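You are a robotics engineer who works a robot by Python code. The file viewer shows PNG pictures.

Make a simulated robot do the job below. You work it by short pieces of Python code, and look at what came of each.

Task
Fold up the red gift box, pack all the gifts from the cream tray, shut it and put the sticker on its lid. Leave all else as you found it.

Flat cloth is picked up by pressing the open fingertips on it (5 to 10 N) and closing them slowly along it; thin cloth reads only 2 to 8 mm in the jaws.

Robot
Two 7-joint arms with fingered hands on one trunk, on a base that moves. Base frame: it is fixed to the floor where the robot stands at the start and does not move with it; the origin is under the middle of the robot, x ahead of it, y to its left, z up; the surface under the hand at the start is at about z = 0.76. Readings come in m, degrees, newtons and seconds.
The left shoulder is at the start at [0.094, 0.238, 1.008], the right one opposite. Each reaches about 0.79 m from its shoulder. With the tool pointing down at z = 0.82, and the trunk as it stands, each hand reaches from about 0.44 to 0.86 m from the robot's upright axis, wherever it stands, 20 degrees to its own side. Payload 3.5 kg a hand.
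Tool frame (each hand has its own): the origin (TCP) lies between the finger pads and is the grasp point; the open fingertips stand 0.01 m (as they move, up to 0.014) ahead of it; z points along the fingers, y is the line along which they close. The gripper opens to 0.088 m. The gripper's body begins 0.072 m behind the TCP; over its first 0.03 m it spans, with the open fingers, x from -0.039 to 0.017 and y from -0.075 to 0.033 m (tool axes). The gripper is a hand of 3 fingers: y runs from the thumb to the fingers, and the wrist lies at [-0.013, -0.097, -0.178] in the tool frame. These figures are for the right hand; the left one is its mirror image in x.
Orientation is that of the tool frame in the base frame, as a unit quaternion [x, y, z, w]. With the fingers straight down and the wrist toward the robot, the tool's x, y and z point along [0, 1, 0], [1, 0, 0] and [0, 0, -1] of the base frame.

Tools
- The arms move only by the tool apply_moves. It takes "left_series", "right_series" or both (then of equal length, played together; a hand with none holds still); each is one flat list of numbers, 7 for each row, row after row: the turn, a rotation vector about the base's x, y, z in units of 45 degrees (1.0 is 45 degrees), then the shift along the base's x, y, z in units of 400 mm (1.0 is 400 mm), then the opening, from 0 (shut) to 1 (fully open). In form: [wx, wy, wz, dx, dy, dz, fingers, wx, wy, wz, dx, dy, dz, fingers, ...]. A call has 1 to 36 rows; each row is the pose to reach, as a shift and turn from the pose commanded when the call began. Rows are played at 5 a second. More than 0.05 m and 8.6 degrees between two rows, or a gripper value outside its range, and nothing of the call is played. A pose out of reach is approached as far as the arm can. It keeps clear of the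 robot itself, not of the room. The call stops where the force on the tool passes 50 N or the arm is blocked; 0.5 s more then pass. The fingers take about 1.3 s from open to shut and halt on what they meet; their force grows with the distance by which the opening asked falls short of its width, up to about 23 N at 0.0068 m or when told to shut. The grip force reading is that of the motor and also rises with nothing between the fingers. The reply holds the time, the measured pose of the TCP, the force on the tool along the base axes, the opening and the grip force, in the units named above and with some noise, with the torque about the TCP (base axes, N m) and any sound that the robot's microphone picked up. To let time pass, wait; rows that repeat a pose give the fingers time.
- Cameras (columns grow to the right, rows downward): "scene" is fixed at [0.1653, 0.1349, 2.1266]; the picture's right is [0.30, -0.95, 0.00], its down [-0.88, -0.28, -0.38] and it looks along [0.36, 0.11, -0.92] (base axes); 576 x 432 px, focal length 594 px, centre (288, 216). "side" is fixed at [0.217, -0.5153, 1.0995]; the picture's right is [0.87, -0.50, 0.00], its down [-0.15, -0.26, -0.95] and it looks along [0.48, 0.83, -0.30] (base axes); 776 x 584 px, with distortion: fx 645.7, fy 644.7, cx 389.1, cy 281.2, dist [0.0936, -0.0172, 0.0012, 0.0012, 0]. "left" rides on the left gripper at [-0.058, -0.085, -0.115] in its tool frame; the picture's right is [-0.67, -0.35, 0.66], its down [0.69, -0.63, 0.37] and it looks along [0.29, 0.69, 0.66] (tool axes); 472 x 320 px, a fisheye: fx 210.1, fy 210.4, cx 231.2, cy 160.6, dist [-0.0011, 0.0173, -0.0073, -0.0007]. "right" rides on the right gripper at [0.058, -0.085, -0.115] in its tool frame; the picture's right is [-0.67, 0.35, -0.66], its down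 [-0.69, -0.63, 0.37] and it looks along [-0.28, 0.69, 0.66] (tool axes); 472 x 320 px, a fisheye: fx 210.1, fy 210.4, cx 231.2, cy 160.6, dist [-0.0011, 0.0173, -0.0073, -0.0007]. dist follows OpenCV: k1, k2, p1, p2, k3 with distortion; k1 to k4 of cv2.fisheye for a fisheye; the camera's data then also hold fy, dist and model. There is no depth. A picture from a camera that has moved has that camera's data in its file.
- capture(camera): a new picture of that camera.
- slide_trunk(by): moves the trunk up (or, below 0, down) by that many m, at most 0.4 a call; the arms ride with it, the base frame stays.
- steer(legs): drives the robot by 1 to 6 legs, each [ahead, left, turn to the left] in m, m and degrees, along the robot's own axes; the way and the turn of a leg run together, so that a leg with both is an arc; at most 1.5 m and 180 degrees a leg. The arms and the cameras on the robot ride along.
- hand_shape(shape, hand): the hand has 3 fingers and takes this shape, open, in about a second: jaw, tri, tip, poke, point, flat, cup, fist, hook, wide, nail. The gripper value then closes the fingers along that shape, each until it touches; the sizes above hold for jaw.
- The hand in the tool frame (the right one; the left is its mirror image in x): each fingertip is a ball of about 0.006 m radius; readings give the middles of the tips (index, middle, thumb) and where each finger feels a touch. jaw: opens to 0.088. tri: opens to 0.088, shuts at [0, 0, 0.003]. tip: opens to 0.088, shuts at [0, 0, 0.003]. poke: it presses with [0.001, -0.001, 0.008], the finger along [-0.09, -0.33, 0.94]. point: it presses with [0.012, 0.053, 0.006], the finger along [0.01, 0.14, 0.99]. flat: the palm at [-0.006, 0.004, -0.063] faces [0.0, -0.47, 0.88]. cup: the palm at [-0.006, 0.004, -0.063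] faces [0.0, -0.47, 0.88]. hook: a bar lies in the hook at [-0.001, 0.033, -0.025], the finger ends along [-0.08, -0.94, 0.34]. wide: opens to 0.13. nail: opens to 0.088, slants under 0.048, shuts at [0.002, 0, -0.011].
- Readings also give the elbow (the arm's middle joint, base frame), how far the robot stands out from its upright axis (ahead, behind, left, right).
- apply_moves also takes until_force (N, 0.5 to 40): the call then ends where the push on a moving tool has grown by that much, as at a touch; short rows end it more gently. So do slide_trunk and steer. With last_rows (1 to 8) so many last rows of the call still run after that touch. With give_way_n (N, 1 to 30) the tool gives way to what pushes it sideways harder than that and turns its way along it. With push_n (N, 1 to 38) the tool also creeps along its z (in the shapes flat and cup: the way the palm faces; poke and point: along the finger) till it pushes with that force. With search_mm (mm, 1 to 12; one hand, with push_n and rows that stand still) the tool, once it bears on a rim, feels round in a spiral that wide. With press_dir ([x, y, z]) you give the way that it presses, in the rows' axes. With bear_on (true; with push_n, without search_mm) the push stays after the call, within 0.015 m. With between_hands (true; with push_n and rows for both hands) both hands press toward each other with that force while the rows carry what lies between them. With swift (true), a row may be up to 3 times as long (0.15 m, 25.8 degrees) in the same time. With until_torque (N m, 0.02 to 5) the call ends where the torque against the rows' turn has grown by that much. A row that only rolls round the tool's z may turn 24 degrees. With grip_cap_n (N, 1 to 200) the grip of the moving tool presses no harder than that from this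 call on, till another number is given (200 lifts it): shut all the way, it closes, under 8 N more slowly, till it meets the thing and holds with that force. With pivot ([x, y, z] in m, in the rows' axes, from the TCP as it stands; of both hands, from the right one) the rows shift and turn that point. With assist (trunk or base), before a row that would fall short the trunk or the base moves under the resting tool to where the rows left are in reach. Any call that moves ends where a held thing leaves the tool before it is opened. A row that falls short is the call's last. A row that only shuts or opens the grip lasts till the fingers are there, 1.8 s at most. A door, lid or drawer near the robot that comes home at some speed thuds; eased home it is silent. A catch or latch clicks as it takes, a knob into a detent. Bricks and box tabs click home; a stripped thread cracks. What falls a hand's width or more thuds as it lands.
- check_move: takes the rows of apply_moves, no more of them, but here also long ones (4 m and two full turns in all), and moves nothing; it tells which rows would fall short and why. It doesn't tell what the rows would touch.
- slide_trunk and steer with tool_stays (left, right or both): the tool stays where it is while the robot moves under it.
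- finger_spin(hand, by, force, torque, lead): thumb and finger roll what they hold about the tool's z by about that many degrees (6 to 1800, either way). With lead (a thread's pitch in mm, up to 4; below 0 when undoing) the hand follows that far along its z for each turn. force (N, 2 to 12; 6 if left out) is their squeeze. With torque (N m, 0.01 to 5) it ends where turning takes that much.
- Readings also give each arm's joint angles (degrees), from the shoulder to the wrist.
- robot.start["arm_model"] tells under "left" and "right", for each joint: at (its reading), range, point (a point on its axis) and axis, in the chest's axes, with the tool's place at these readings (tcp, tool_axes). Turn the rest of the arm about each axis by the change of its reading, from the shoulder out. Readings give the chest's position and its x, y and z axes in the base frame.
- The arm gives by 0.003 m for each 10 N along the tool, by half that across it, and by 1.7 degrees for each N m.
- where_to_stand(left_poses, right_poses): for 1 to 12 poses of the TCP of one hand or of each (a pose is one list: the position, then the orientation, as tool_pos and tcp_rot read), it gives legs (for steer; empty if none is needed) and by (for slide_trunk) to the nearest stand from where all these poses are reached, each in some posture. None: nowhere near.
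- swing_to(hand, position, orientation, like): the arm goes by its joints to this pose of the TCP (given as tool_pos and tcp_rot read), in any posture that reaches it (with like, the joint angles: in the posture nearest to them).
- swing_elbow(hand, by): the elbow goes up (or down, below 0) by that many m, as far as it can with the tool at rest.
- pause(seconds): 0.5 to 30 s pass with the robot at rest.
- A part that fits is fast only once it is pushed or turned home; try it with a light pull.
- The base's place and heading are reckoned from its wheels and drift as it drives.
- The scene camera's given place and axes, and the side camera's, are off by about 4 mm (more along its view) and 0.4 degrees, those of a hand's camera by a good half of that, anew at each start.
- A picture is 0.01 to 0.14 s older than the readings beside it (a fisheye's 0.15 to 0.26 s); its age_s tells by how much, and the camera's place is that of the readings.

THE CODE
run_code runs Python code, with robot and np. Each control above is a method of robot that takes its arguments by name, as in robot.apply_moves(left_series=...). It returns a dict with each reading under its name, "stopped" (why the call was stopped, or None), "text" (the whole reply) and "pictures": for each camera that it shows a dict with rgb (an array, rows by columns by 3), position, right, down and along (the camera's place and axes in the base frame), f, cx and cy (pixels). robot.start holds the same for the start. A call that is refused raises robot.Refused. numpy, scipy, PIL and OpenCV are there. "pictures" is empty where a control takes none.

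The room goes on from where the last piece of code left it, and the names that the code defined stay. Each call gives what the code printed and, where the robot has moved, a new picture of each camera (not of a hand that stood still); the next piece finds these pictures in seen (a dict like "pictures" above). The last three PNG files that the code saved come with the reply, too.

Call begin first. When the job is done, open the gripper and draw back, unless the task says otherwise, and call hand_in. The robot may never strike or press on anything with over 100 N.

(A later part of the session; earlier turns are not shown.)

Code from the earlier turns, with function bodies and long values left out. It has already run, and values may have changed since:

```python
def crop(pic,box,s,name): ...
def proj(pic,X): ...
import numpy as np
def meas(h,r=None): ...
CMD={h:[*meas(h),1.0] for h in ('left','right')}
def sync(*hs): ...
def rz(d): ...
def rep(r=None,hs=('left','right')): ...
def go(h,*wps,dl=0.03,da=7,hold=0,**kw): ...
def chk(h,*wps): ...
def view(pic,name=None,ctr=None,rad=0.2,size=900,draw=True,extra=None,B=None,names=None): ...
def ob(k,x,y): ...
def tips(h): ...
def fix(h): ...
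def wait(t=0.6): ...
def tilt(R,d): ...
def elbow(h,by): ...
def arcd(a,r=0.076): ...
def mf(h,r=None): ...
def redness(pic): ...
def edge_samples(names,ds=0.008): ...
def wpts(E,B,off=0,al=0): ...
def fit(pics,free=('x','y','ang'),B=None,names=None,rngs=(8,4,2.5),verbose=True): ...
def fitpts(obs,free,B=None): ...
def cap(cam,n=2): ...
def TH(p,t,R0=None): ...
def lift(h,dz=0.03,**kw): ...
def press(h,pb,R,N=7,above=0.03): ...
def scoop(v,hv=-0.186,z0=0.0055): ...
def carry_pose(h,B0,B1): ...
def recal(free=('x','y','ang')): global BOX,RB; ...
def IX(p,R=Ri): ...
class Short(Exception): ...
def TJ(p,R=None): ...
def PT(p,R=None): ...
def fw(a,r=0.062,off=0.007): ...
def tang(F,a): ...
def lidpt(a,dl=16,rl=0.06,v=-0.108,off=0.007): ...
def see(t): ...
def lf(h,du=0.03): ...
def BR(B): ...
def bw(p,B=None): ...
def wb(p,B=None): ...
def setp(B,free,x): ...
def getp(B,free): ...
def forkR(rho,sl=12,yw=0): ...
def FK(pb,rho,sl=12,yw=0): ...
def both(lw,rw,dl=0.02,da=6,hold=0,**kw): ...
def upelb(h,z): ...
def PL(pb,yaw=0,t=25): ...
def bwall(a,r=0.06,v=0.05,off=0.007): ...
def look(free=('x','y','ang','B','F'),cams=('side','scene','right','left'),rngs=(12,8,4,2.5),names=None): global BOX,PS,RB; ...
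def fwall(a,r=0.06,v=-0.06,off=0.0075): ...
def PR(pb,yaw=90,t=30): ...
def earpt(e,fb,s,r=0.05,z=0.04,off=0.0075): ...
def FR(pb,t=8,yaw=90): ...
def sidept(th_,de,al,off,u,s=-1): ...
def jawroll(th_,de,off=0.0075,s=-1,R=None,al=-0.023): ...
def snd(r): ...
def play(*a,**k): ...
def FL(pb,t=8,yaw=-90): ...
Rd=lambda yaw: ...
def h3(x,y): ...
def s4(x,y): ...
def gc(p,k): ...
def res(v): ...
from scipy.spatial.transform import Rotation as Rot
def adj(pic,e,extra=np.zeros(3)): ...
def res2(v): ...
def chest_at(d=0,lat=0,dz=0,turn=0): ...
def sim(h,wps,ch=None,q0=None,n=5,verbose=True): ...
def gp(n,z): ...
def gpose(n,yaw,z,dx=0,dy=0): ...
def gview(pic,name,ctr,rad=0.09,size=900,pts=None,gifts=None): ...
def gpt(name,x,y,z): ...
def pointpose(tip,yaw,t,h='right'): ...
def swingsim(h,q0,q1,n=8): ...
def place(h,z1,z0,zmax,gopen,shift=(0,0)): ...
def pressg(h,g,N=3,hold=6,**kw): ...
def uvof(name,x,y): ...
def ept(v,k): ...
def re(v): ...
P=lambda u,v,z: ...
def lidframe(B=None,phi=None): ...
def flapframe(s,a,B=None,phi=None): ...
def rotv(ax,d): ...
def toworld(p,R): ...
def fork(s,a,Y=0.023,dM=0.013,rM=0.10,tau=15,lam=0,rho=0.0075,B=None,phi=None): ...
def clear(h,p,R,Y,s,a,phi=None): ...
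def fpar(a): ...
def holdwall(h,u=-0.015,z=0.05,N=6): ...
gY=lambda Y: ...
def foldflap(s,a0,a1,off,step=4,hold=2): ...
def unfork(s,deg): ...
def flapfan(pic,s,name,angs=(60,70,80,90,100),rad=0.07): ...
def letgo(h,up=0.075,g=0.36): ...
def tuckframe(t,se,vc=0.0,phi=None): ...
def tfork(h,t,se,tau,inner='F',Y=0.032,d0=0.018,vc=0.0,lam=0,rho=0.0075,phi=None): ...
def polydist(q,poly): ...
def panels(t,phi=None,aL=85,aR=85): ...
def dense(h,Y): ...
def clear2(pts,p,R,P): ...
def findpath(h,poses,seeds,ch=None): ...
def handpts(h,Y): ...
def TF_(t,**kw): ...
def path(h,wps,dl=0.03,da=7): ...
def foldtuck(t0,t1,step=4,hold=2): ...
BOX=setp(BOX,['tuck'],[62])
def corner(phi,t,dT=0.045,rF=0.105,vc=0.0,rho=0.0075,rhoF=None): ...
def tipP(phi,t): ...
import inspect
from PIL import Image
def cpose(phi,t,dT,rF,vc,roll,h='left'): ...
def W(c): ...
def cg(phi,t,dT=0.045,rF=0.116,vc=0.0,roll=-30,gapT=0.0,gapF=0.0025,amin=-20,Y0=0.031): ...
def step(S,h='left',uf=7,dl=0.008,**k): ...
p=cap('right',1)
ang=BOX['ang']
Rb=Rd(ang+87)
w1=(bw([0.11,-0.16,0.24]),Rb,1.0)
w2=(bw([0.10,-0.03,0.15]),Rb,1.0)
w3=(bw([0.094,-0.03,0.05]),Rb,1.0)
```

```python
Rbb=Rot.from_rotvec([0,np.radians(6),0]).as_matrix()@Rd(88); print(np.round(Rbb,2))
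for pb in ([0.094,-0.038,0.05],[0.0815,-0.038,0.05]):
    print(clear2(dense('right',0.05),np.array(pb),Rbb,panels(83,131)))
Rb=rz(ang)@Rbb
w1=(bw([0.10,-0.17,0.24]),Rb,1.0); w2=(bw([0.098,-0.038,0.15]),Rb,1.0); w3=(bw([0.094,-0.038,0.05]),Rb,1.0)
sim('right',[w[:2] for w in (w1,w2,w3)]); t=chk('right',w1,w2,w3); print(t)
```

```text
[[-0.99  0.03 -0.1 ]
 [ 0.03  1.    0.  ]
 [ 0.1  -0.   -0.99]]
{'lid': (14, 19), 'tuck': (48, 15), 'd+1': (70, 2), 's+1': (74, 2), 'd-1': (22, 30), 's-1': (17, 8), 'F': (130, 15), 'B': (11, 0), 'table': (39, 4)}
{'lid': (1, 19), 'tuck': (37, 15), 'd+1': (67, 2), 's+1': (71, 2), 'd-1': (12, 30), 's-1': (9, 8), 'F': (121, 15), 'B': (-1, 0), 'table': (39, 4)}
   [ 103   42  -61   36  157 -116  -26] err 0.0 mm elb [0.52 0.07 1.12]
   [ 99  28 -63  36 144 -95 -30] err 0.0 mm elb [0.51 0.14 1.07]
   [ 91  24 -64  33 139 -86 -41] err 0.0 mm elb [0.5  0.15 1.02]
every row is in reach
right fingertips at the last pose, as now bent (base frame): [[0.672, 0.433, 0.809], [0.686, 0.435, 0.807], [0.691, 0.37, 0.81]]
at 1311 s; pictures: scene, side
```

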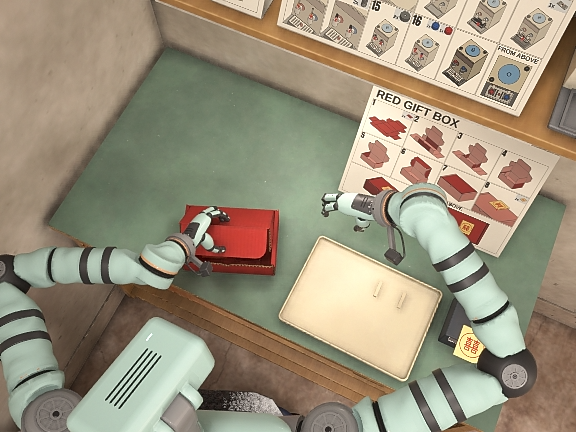

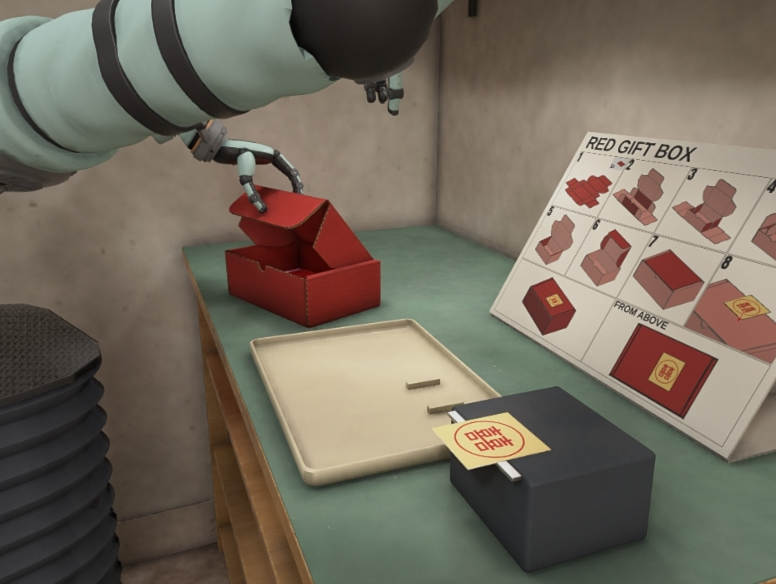

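```python
w1=(bw([0.09,-0.17,0.22]),Rb,1.0)
go('right',w1,dl=0.03); go('right',w2,dl=0.025,hold=1); fix('right')
r=go('right',w3,dl=0.012,until_force=3,hold=1); print(r['stopped']); fix('right'); rep(hs=['right','left'])
print(np.round([wb(t) for t in tips('right')],4))
r=go('right',(bw([0.0815,-0.038,0.05]),Rb,1.0),dl=0.003,until_force=1.5,hold=3); print(r['stopped']); rep(hs=['right','left'])
print(np.round([wb(t) for t in tips('right')],4)); print(np.round([wb(t) for t in tips('left')],4))
p=cap('side',1); crop(p,(190,120,430,340),3.5,'/tmp/a.png')
```

```text
None
R [0.6845, 0.4017, 0.8096] F [0.9, 0.6, -0.4] op 0.0808 g 0.0 elb [0.5, 0.14, 1.01] q [86, 24, -51, 37, 128, -91, -36]
L [0.5545, 0.4126, 0.9263] F [-0.7, 0.5, 2.1] op 0.0435 g 0.9 elb [0.3, 0.74, 1.04] q [84, 54, -65, 126, 58, -79, 128]
  | left_touch: [-, [0.0102, 0.0225, 0.0057], [0.004, -0.0322, 0.0088]]
  | right joints allow a turn about the tool's z of: [100.0, 0.0]
[[ 0.0897  0.0121  0.0466]
 [ 0.1038  0.0115  0.0432]
 [ 0.0917 -0.089   0.0474]]
None
R [0.6724, 0.3988, 0.8107] F [0.1, -0.7, -0.2] op 0.0808 g 0.1 elb [0.51, 0.12, 1.0] q [85, 28, -55, 46, 129, -87, -33]
L [0.5545, 0.4126, 0.9263] F [-0.2, -0.8, 1.1] op 0.0435 g 0.4 elb [0.3, 0.74, 1.04] q [84, 54, -65, 126, 58, -79, 128]
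  | left_mean force: [-0.49, -0.54, 1.47]
  | left_touch: [-, [0.0089, 0.022, 0.0063], [0.003, -0.0316, 0.0087]]
  | right_mean force: [0.02, 0.11, -0.11]
  | right joints allow a turn about the tool's z of: [100.0, -10.0]
[[ 0.0777  0.0122  0.0477]
 [ 0.0918  0.0116  0.0443]
 [ 0.0788 -0.0889  0.0485]]
[[-0.0033 -0.0018  0.17  ]
 [-0.0018  0.0096  0.1626]
 [-0.0591  0.0013  0.1576]]
at 1324 s; pictures: scene, right, left, side, a.png
```

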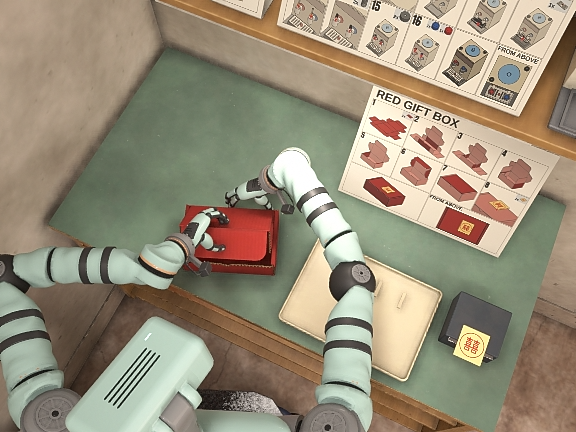

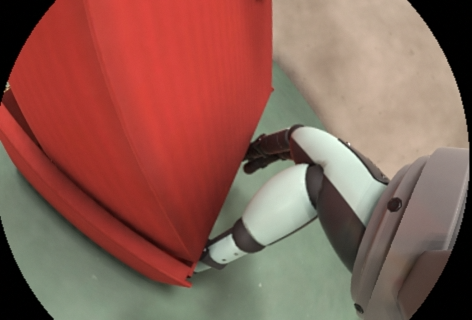

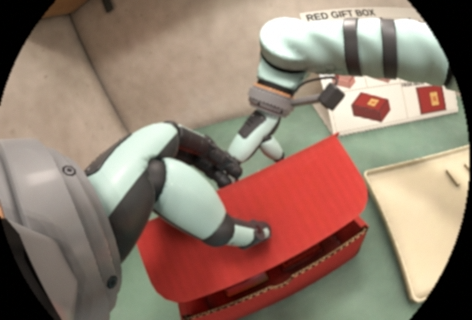

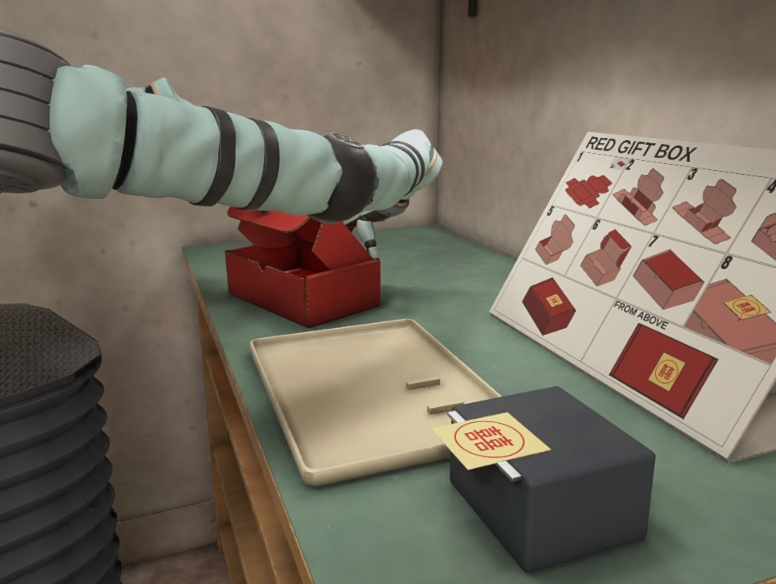

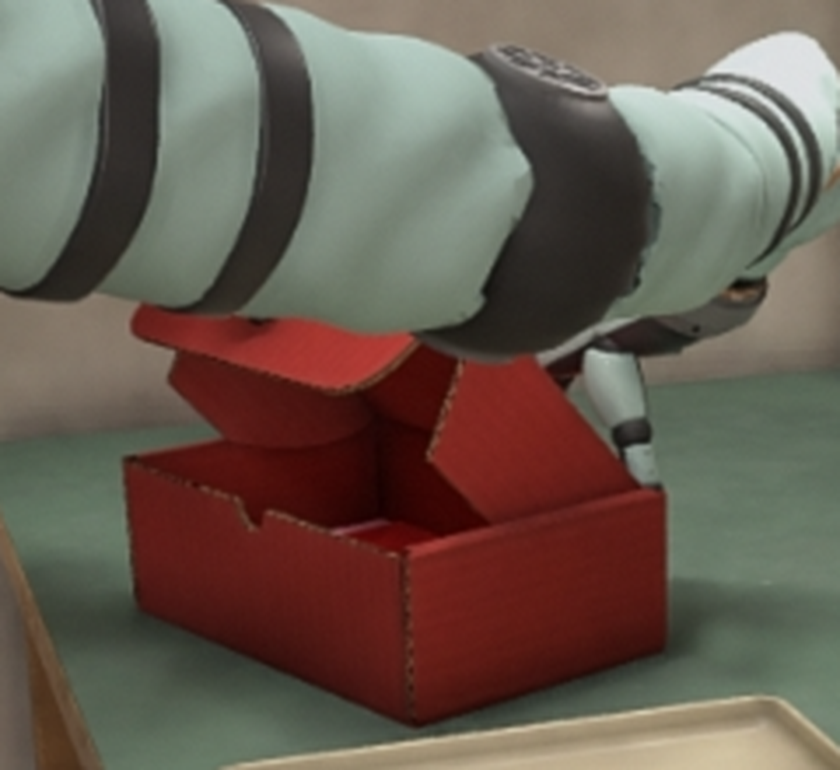

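```python
print(CMD['left'][2])
for ph,t in [(140,93),(146,104),(148.5,107),(151,107),(155,105),(158,101)]:
    c=cg(ph,t); print(ph,t,np.round(tipP(ph,t),4),'g %.2f'%gY(c[2]),clear2(dense('left',c[2]),c[0],c[1],panels(t,ph))['F'])
r=step([(139,91),(145,103),(148,106.5)],uf=7,dl=0.006)
print(np.round([wb(t) for t in tips('right')],4)); rep(hs=['right'])
p=cap('side',1); crop(p,(210,180,400,335),4.5,'/tmp/a.png')
p=cap('left',1); crop(p,(110,110,400,320),3,'/tmp/b.png')
```

```text
0.5740711847112727
140 93 [-0.0734  0.      0.1059] g 0.55 (48, 8)
146 104 [-0.0644  0.      0.0851] g 0.52 (29, 8)
148.5 107 [-0.0614  0.      0.0782] g 0.51 (22, 8)
151 107 [-0.0615  0.      0.0724] g 0.51 (17, 8)
155 105 [-0.0634  0.      0.0636] g 0.51 (7, 8)
158 101 [-0.0674  0.      0.0573] g 0.53 (1, 8)
stopped None
L [0.538, 0.4062, 0.8871] F [-3.0, -1.8, 1.4] op 0.0451 g 0.0 elb [0.28, 0.74, 0.95] q [66, 48, -75, 130, -2, -85, 135]
  | left_mean force: [-2.44, -1.0, 1.72]
  | left_touch: [-, -, [0.004, -0.0309, 0.0087]]
  | right_mean force: [1.78, 0.82, 0.16]
  | right_touch: [[0.0108, 0.0417, -0.0118], -, [0.006, -0.0499, 0.0007]]
  | left joints allow a turn about the tool's z of: [80.0, -90.0]
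[[-0.0271 -0.0032  0.1456]
 [-0.0203  0.0077  0.1408]
 [-0.0672  0.0001  0.1039]]
[[ 0.0779  0.0066  0.0459]
 [ 0.0918  0.0121  0.0439]
 [ 0.0794 -0.0877  0.0478]]
R [0.6723, 0.3993, 0.8103] F [2.7, 1.2, 0.5] op 0.0789 g 0.1 elb [0.5, 0.12, 1.0] q [85, 28, -55, 46, 129, -87, -33]
  | left_mean force: [-2.44, -1.0, 1.72]
  | left_touch: [-, -, [0.004, -0.0309, 0.0087]]
  | right_mean force: [1.78, 0.82, 0.16]
  | right_touch: [[0.0108, 0.0417, -0.0118], -, [0.006, -0.0499, 0.0007]]
  | left joints allow a turn about the tool's z of: [80.0, -90.0]
at 1329 s; pictures: scene, left, side, a.png, b.png
```

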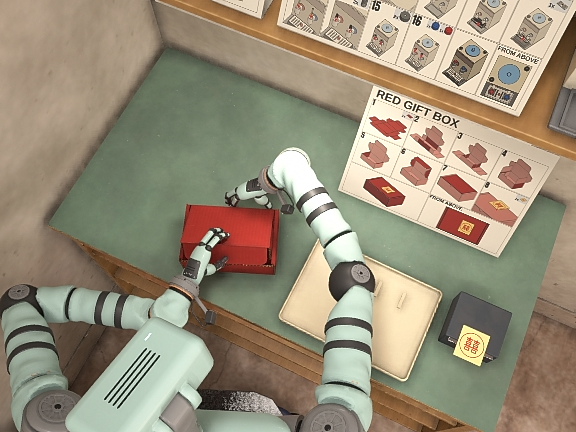

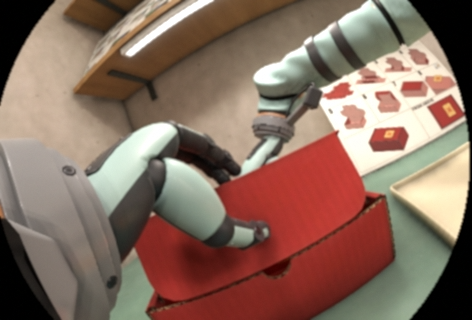

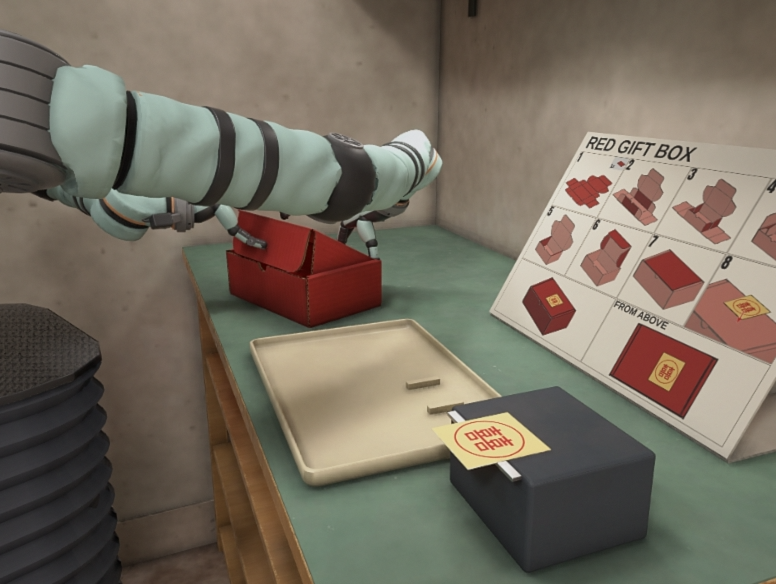

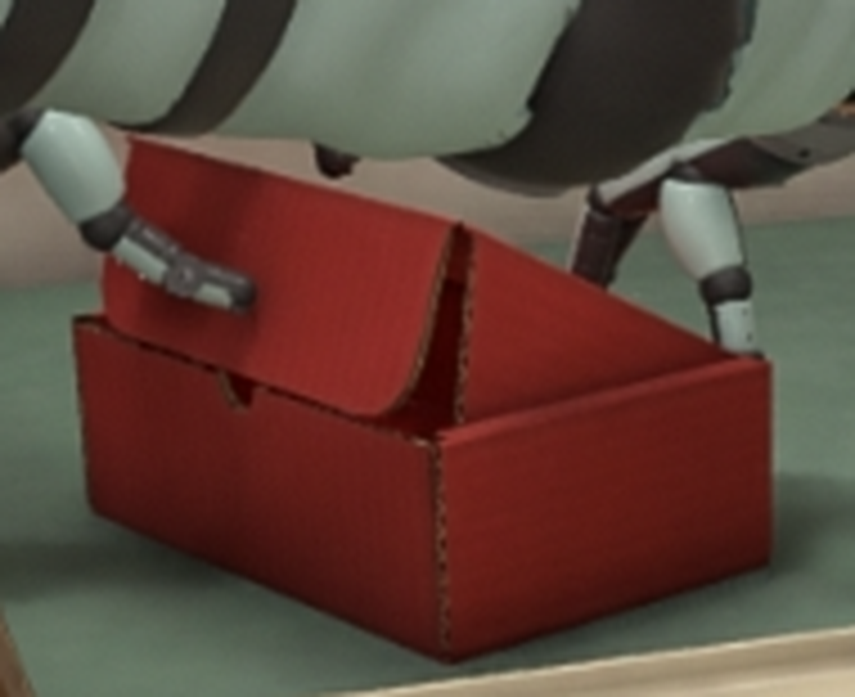

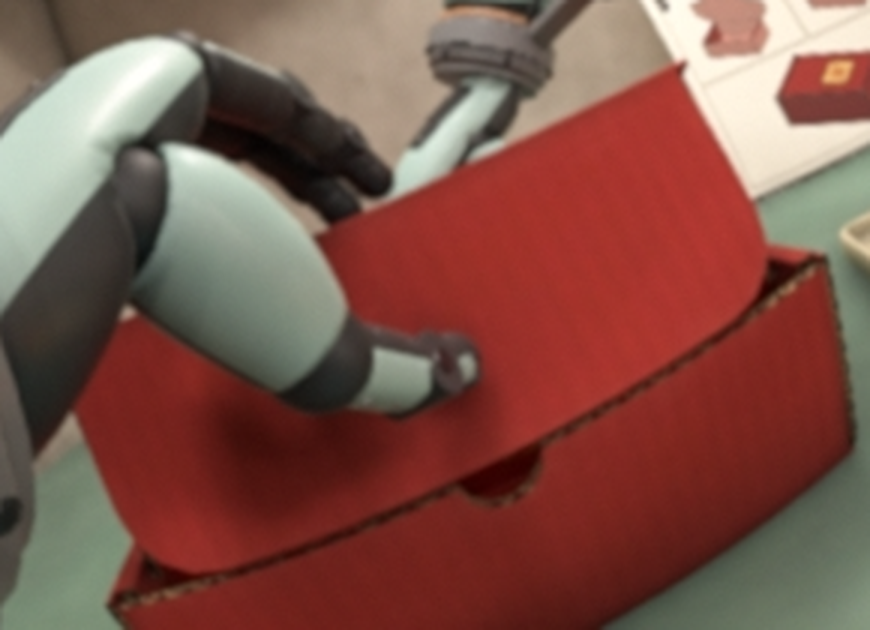

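```python
BOX['a'].update(B=88,lid=61,tuck=105); BOX['c']=bw([0.002,0,0])
look(('x','y','ang','B','F','lid','tuck'),cams=('side','scene','left'),rngs=(5,3,2))
from PIL import ImageDraw
def ovl(pic,box,s,lines,name):
    im=Image.fromarray(pic['rgb'].astype(np.uint8)).crop(box).resize((int((box[2]-box[0])*s),int((box[3]-box[1])*s)),Image.BICUBIC); d=ImageDraw.Draw(im)
    for a,b,col in lines:
        for f in np.linspace(0,1,25):
            uv=np.ravel(proj(pic,bw(np.array(a)*(1-f)+np.array(b)*f)))[:2]; x=(uv[0]-box[0]+0.5)*s; y=(uv[1]-box[1]+0.5)*s
            d.ellipse([x-1.5,y-1.5,x+1.5,y+1.5],fill=col)
    im.save(name)
ph=BOX['a']['B']+BOX['a']['lid']; t=BOX['a']['tuck']; tp=tipP(ph,t); O=tuckframe(t,1,0,ph)[0]; print(ph,t,tp,O)
uF=-0.0695-0.073*np.cos(np.radians(BOX['a']['F']))
vv=np.array([0,1.,0])
L=[(tp-vv*0.075,tp+vv*0.075,'cyan'),(O-vv*0.097,O+vv*0.097,'yellow'),([uF,-0.109,0.073],[uF,0.109,0.073],'lime'),(O-vv*0.093,O*0.3+tp*0.7-vv*0.093,'white')]
ovl(PS['side'],(220,200,340,300),8,L,'/tmp/a.png'); ovl(PS['left'],(130,120,400,320),3.5,L,'/tmp/b.png')
print(wb(PS['left']['position']))
```

```text
fit {'x': 585.0, 'y': 416.2, 'ang': 13.6, 'B': 88.5, 'F': 87.4, 'lid': 60.7, 'tuck': 105.4} n [173, 237, 30] med 0.39
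149.149045183034 105.42516255381436 [-0.0624  0.      0.0771] [-0.0444  0.      0.1422]
[-0.1978  0.008   0.1598]
at 1332 s; pictures: a.png, b.png
```

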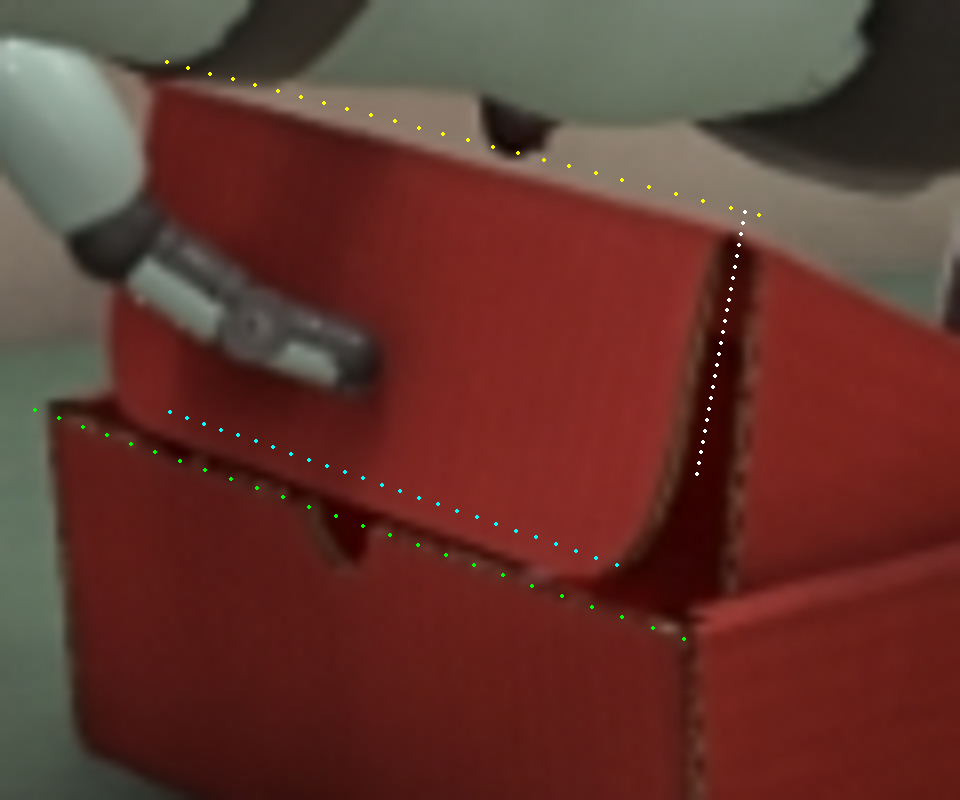

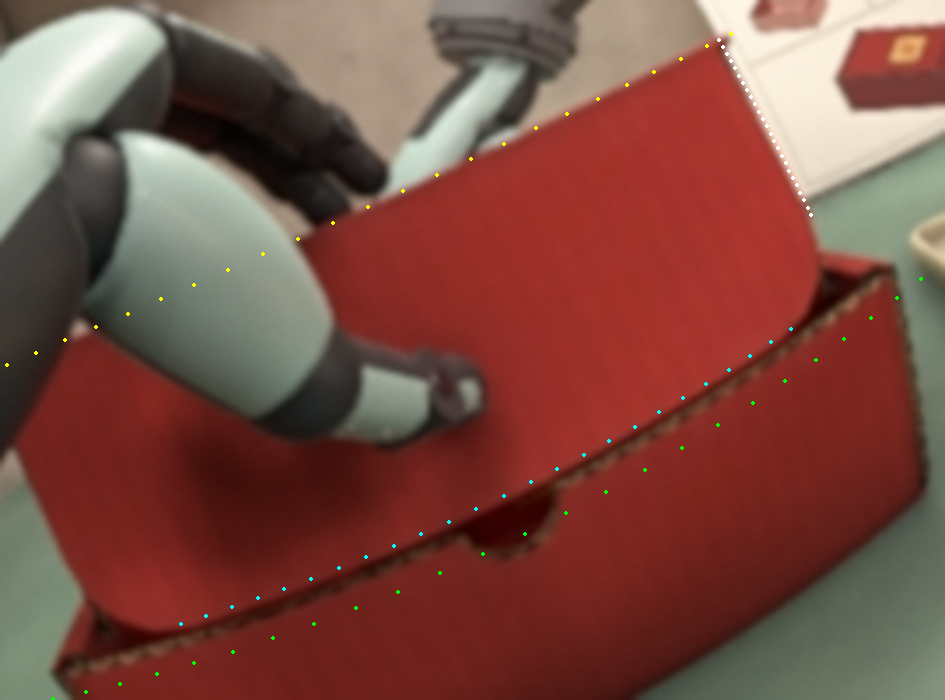

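```python
BOX['a'].update(B=88.5,F=89,lid=61,tuck=102); BOX['ang']=13.8; BOX['c']=np.array([0.5857,0.4164,0.761])
U=rz(BOX['ang'])[:,0]; V=rz(BOX['ang'])[:,1]; Z=np.array([0,0,1.])
p,R,g=CMD['left']; print(wb(p),wb(meas('left')[0]),g)
r=go('left',(p+U*0.0055+Z*0.0005,R,g),dl=0.003,until_force=4,hold=2); print(r['stopped']); rep(hs=['left']); print(np.round([wb(t) for t in tips('left')],4))
crop(cap('side',1),(220,200,340,300),7,'/tmp/a.png')
p,R,g=CMD['left']
r=go('left',(p-Z*0.009,R,g),dl=0.002,until_force=2.5,hold=2); print(r['stopped']); rep(hs=['left']); print(np.round([wb(t) for t in tips('left')],4))
crop(cap('side',1),(220,200,340,300),7,'/tmp/b.png'); crop(cap('left',1),(110,110,400,320),3,'/tmp/c.png')
```

```text
[-0.046   0.0012  0.1249] [-0.0488  0.0015  0.1261] 0.5100052990209891
None
L [0.5434, 0.4084, 0.8881] F [-3.0, 0.8, 1.5] op 0.045 g 0.0 elb [0.28, 0.74, 0.96] q [67, 48, -76, 130, -1, -84, 136]
  | left_mean force: [-2.79, 0.2, 1.2]
  | left_touch: [-, -, [0.0033, -0.0289, 0.0087]]
  | right_mean force: [2.55, 1.13, -0.06]
  | right_touch: [[0.0116, 0.0386, -0.0099], -, [0.0072, -0.0455, 0.0009]]
  | left joints allow a turn about the tool's z of: [80.0, -90.0]
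[[-0.0228 -0.0027  0.1465]
 [-0.016   0.0083  0.1417]
 [-0.0627  0.0014  0.1052]]
None
L [0.5435, 0.4098, 0.8801] F [-1.9, -1.5, 1.7] op 0.0458 g 0.1 elb [0.27, 0.74, 0.95] q [66, 48, -76, 129, -3, -83, 137]
  | left_mean force: [-1.94, -0.82, 1.62]
  | left_touch: [-, -, [0.0032, -0.0275, 0.0072]]
  | right_mean force: [1.74, 0.75, 0.02]
  | right_touch: [[0.0106, 0.0389, -0.0102], -, -]
  | left joints allow a turn about the tool's z of: [80.0, -90.0]
[[-0.0224 -0.0013  0.1386]
 [-0.0156  0.0097  0.1338]
 [-0.0622  0.0027  0.0972]]
at 1338 s; pictures: scene, left, side, a.png, b.png, c.png
```

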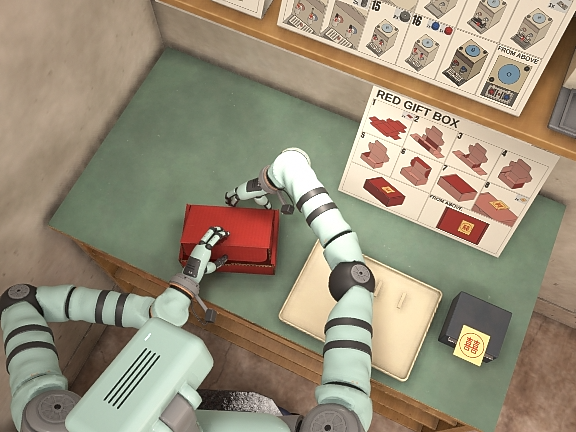

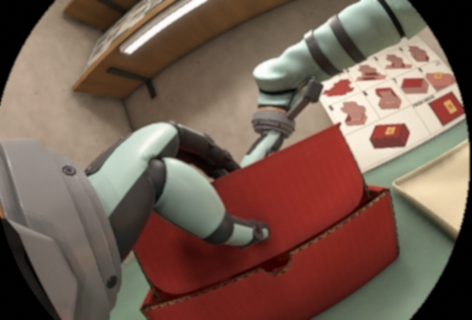

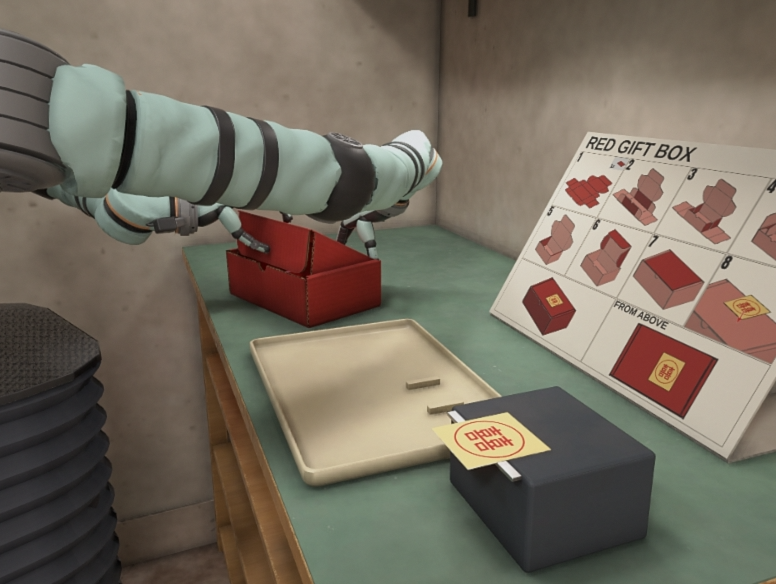

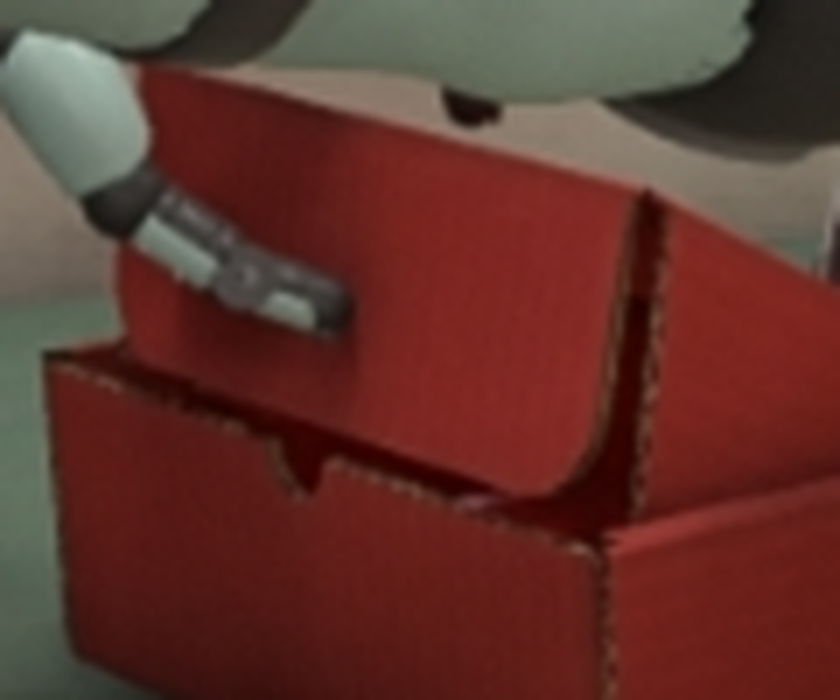

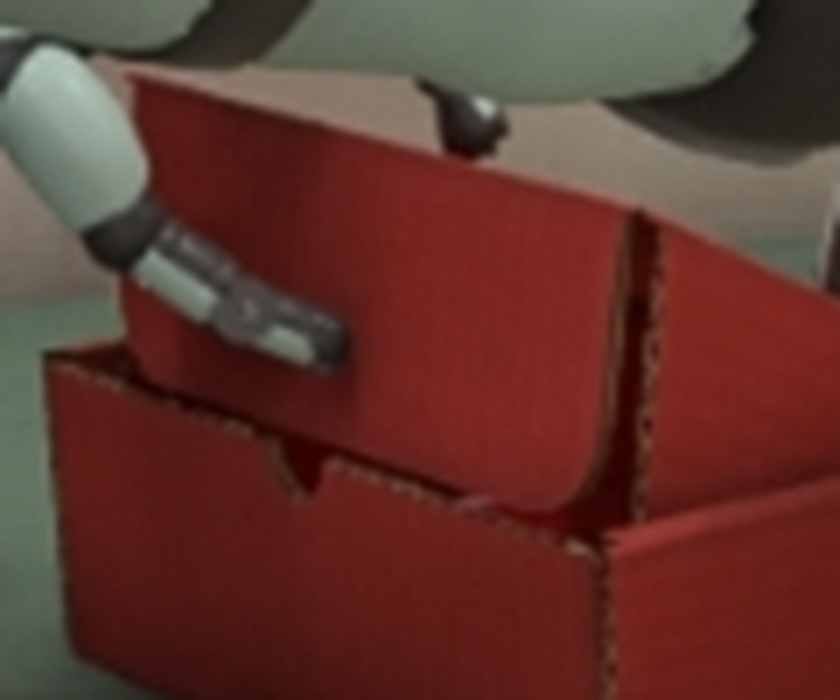

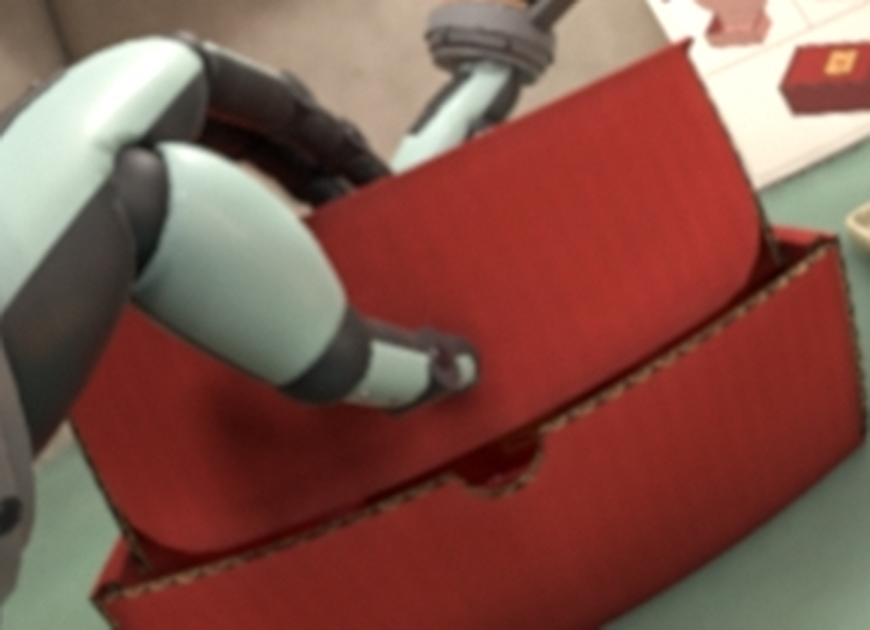

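```python
p,R,g=CMD['left']
r=go('left',(p-Z*0.011-U*0.002,R,g),dl=0.003,until_force=3,hold=2); print(r['stopped']); rep(hs=['left']); print(np.round([wb(t) for t in tips('left')],4))
crop(cap('side',1),(220,200,340,300),7,'/tmp/b.png'); crop(cap('left',1),(110,110,400,320),3,'/tmp/c.png')
print(np.round(rz(BOX['ang']).T@R,3))
```

```text
None
L [0.542, 0.4086, 0.8684] F [-2.7, -0.6, 1.6] op 0.0464 g 0.0 elb [0.27, 0.74, 0.94] q [65, 47, -77, 128, -6, -83, 137]
  | left_mean force: [-1.87, -0.48, 1.81]
  | left_touch: [-, [0.0104, 0.0241, 0.0044], [0.0021, -0.0261, 0.0065]]
  | right_mean force: [2.28, 1.18, -0.11]
  | right_touch: [[0.0115, 0.0402, -0.0117], -, -]
  | left joints allow a turn about the tool's z of: [190.0, -90.0]
[[-0.0242 -0.0021  0.1269]
 [-0.0181  0.0101  0.1219]
 [-0.0639  0.0015  0.0854]]
[[ 0.345  0.715  0.608]
 [ 0.868  0.004 -0.497]
 [-0.357  0.699 -0.619]]
at 1341 s; pictures: scene, left, side, b.png, c.png
```

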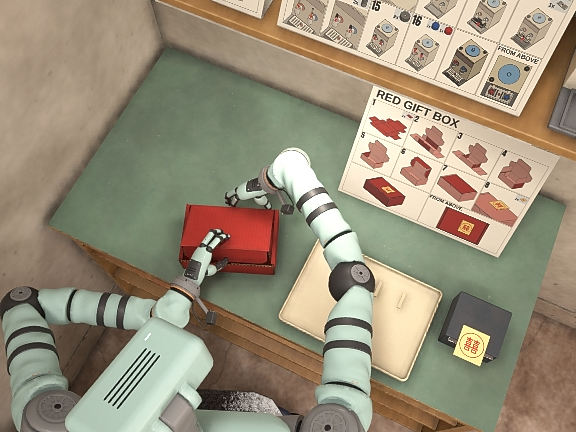

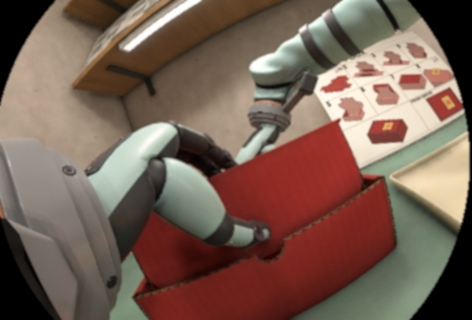

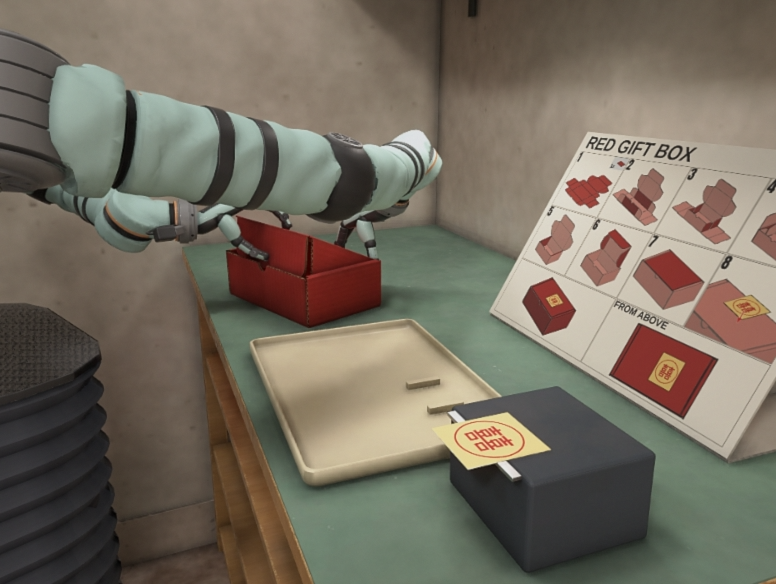

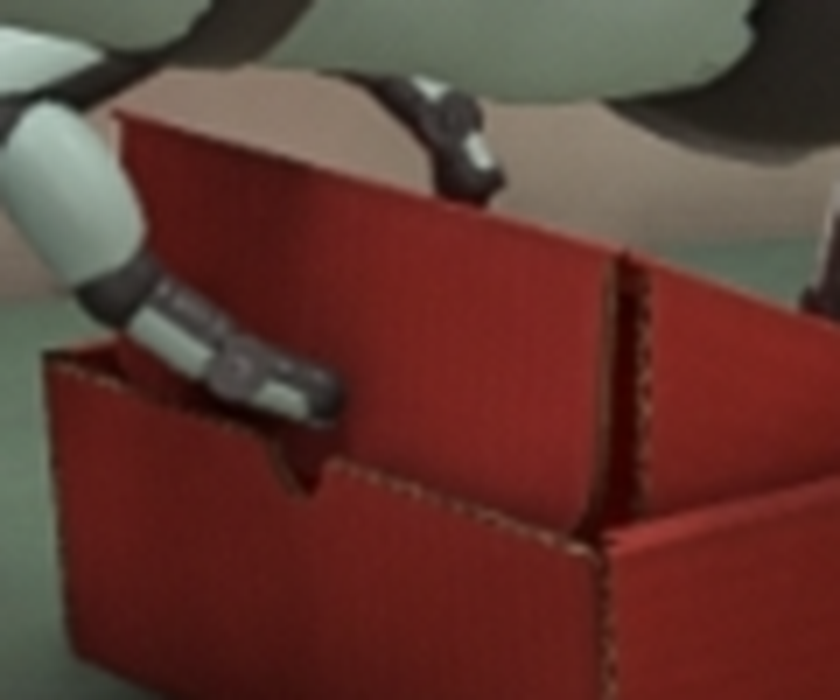

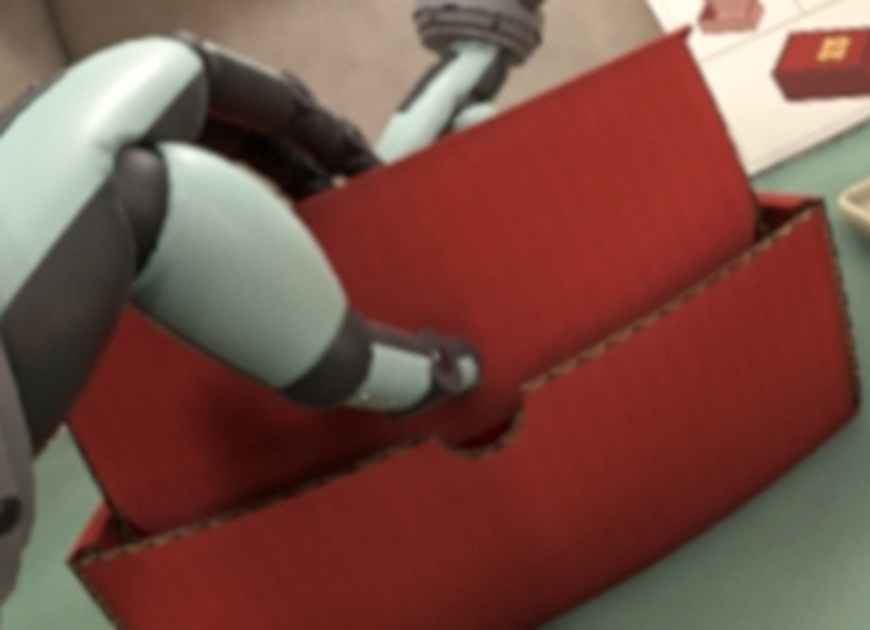

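```python
p,R,g=CMD['left']; RBw=rz(BOX['ang']); Rb0=RBw.T@R; tm=np.array([0.009,0.0285,0.003])
M0=wb(p)+Rb0@tm; H=lidframe()[0]; rel=M0-H; r0=np.hypot(rel[0],rel[2]); a0=np.degrees(np.arctan2(rel[2],rel[0])); print(M0,r0,a0)
def mp(a,dp,g=g,r=None):
    r=r or r0; M=np.array([H[0]+r*np.cos(np.radians(a)),M0[1],H[2]+r*np.sin(np.radians(a))])
    Rb=Rot.from_rotvec([0,np.radians(dp),0]).as_matrix()@Rb0
    return M-Rb@tm,Rb
for a,dp in [(a0,0),(a0+0.5,12),(a0+1.5,24),(a0+3,36),(165,38),(176,38)]:
    pb,Rb=mp(a,dp); cl=clear2(dense('left',0.0285),pb,Rb,panels(100 if a<160 else 92,a+4)); print(round(a),dp,np.round(pb+Rb@np.array([0,-0.0285,0.003]),3),cl['lid'],cl['tuck'],cl['F'])
ws=[toworld(*mp(a,dp))+(g,) for a,dp in [(a0+0.5,12),(a0+1.5,24),(a0+3,36)]]
sim('left',[w[:2] for w in ws]+[toworld(*mp(176,38))])
r=go('left',*ws,dl=0.005,da=3,until_force=4,hold=2); print(r['stopped']); rep(hs=['left']); print(np.round([wb(t) for t in tips('left')],4))
crop(cap('side',1),(210,180,400,335),4.5,'/tmp/b.png')
```

```text
[-0.0172  0.0076  0.1203] 0.10047118620794084 151.92026780013416
152 0 [-0.061 -0.     0.084] (0, 4) (-6, 28) (7, 8)
152 12 [-0.068 -0.     0.093] (0, 4) (0, 8) (13, 8)
153 24 [-0.073 -0.     0.102] (0, 4) (8, 8) (22, 8)
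155 36 [-0.077 -0.     0.112] (0, 4) (13, 8) (32, 8)
165 38 [-0.083 -0.     0.097] (0, 4) (14, 8) (20, 8)
176 38 [-0.086 -0.     0.078] (0, 4) (16, 8) (10, 8)
   [ 69  49 -74 129  13 -82 135] err 0.0 mm elb [0.28 0.74 0.96]
   [ 74  50 -71 129  32 -81 133] err 0.0 mm elb [0.29 0.74 0.99]
   [ 79  52 -69 126  51 -78 131] err 0.0 mm elb [0.3  0.74 1.02]
   [ 75  51 -71 126  46 -77 131] err 0.0 mm elb [0.3  0.74 1.  ]
None
L [0.539, 0.4058, 0.8814] F [-0.3, -0.3, 0.1] op 0.0441 g 0.1 elb [0.3, 0.74, 1.02] q [79, 52, -68, 127, 51, -79, 131]
  | left_mean force: [0.59, 0.1, 0.77]
  | left_touch: [-, [0.0124, 0.0265, 0.0108], -]
  | right_mean force: [0.14, 0.14, -0.05]
  | left joints allow a turn about the tool's z of: [340.0, -30.0]
[[-0.0201 -0.0042  0.1244]
 [-0.0199  0.0066  0.1169]
 [-0.0762 -0.0005  0.1147]]
at 1347 s; pictures: scene, left, side, b.png
```

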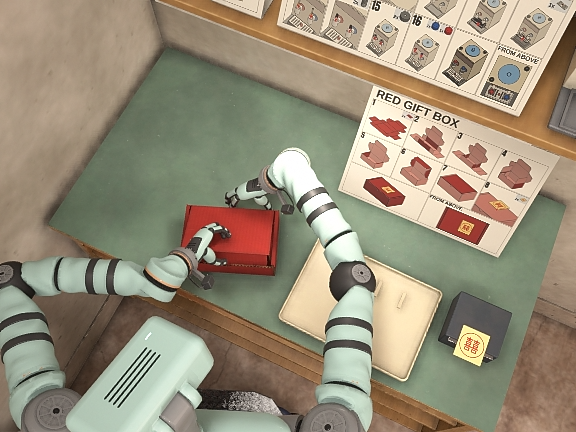

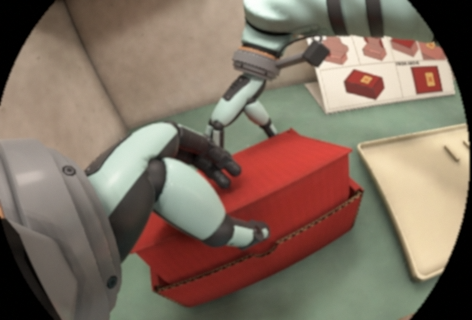

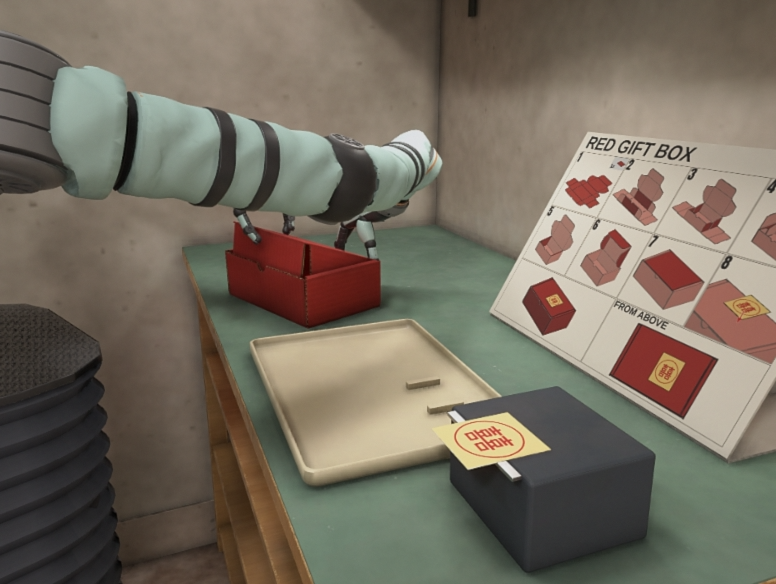

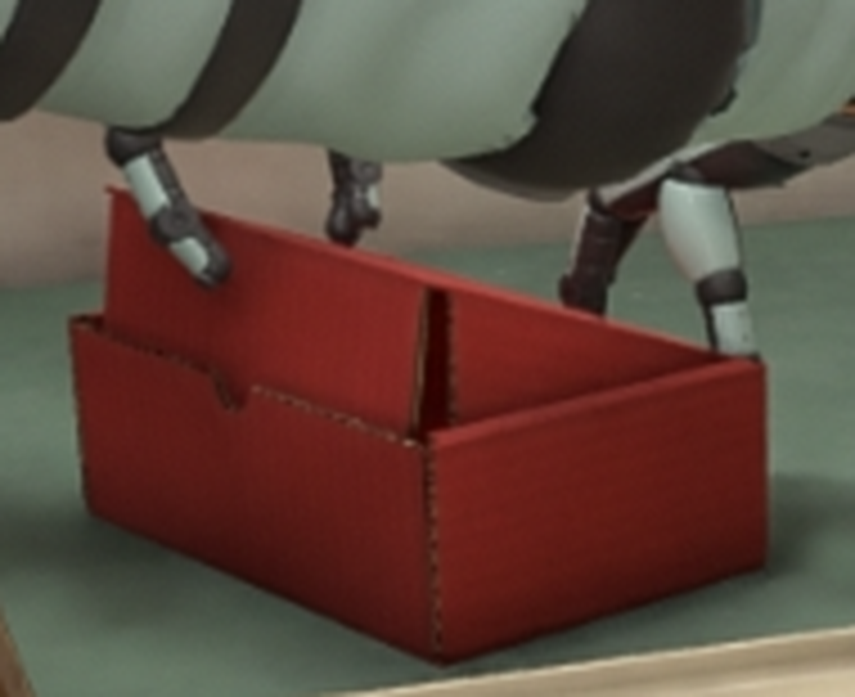

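```python
ws=[toworld(*mp(a,dp))+(g,) for a,dp in [(160,36),(165,36),(170,36),(174,36),(177,36)]]
r=go('left',*ws,dl=0.004,da=3,until_force=4,hold=2); print(r['stopped']); rep(hs=['left']); print(np.round([wb(t) for t in tips('left')],4))
print([l for l in r['text'].split('\n') if 'sound' in l.lower() or 'click' in l.lower() or 'heard' in l.lower()])
crop(cap('side',1),(210,180,400,335),4.5,'/tmp/b.png')
```

```text
None
L [0.5289, 0.4035, 0.8444] F [-0.1, -1.1, 2.0] op 0.0444 g 0.0 elb [0.29, 0.74, 0.99] q [74, 50, -71, 127, 44, -78, 132]
  | left_mean force: [0.06, 0.32, 1.71]
  | left_touch: [-, [0.013, 0.0276, 0.0096], -]
  | right_mean force: [-0.16, 0.06, -0.09]
  | left joints allow a turn about the tool's z of: [330.0, -40.0]
[[-0.0305 -0.004   0.0874]
 [-0.0296  0.0081  0.0803]
 [-0.0866 -0.0004  0.0776]]
[]
at 1351 s; pictures: scene, left, side, b.png
```

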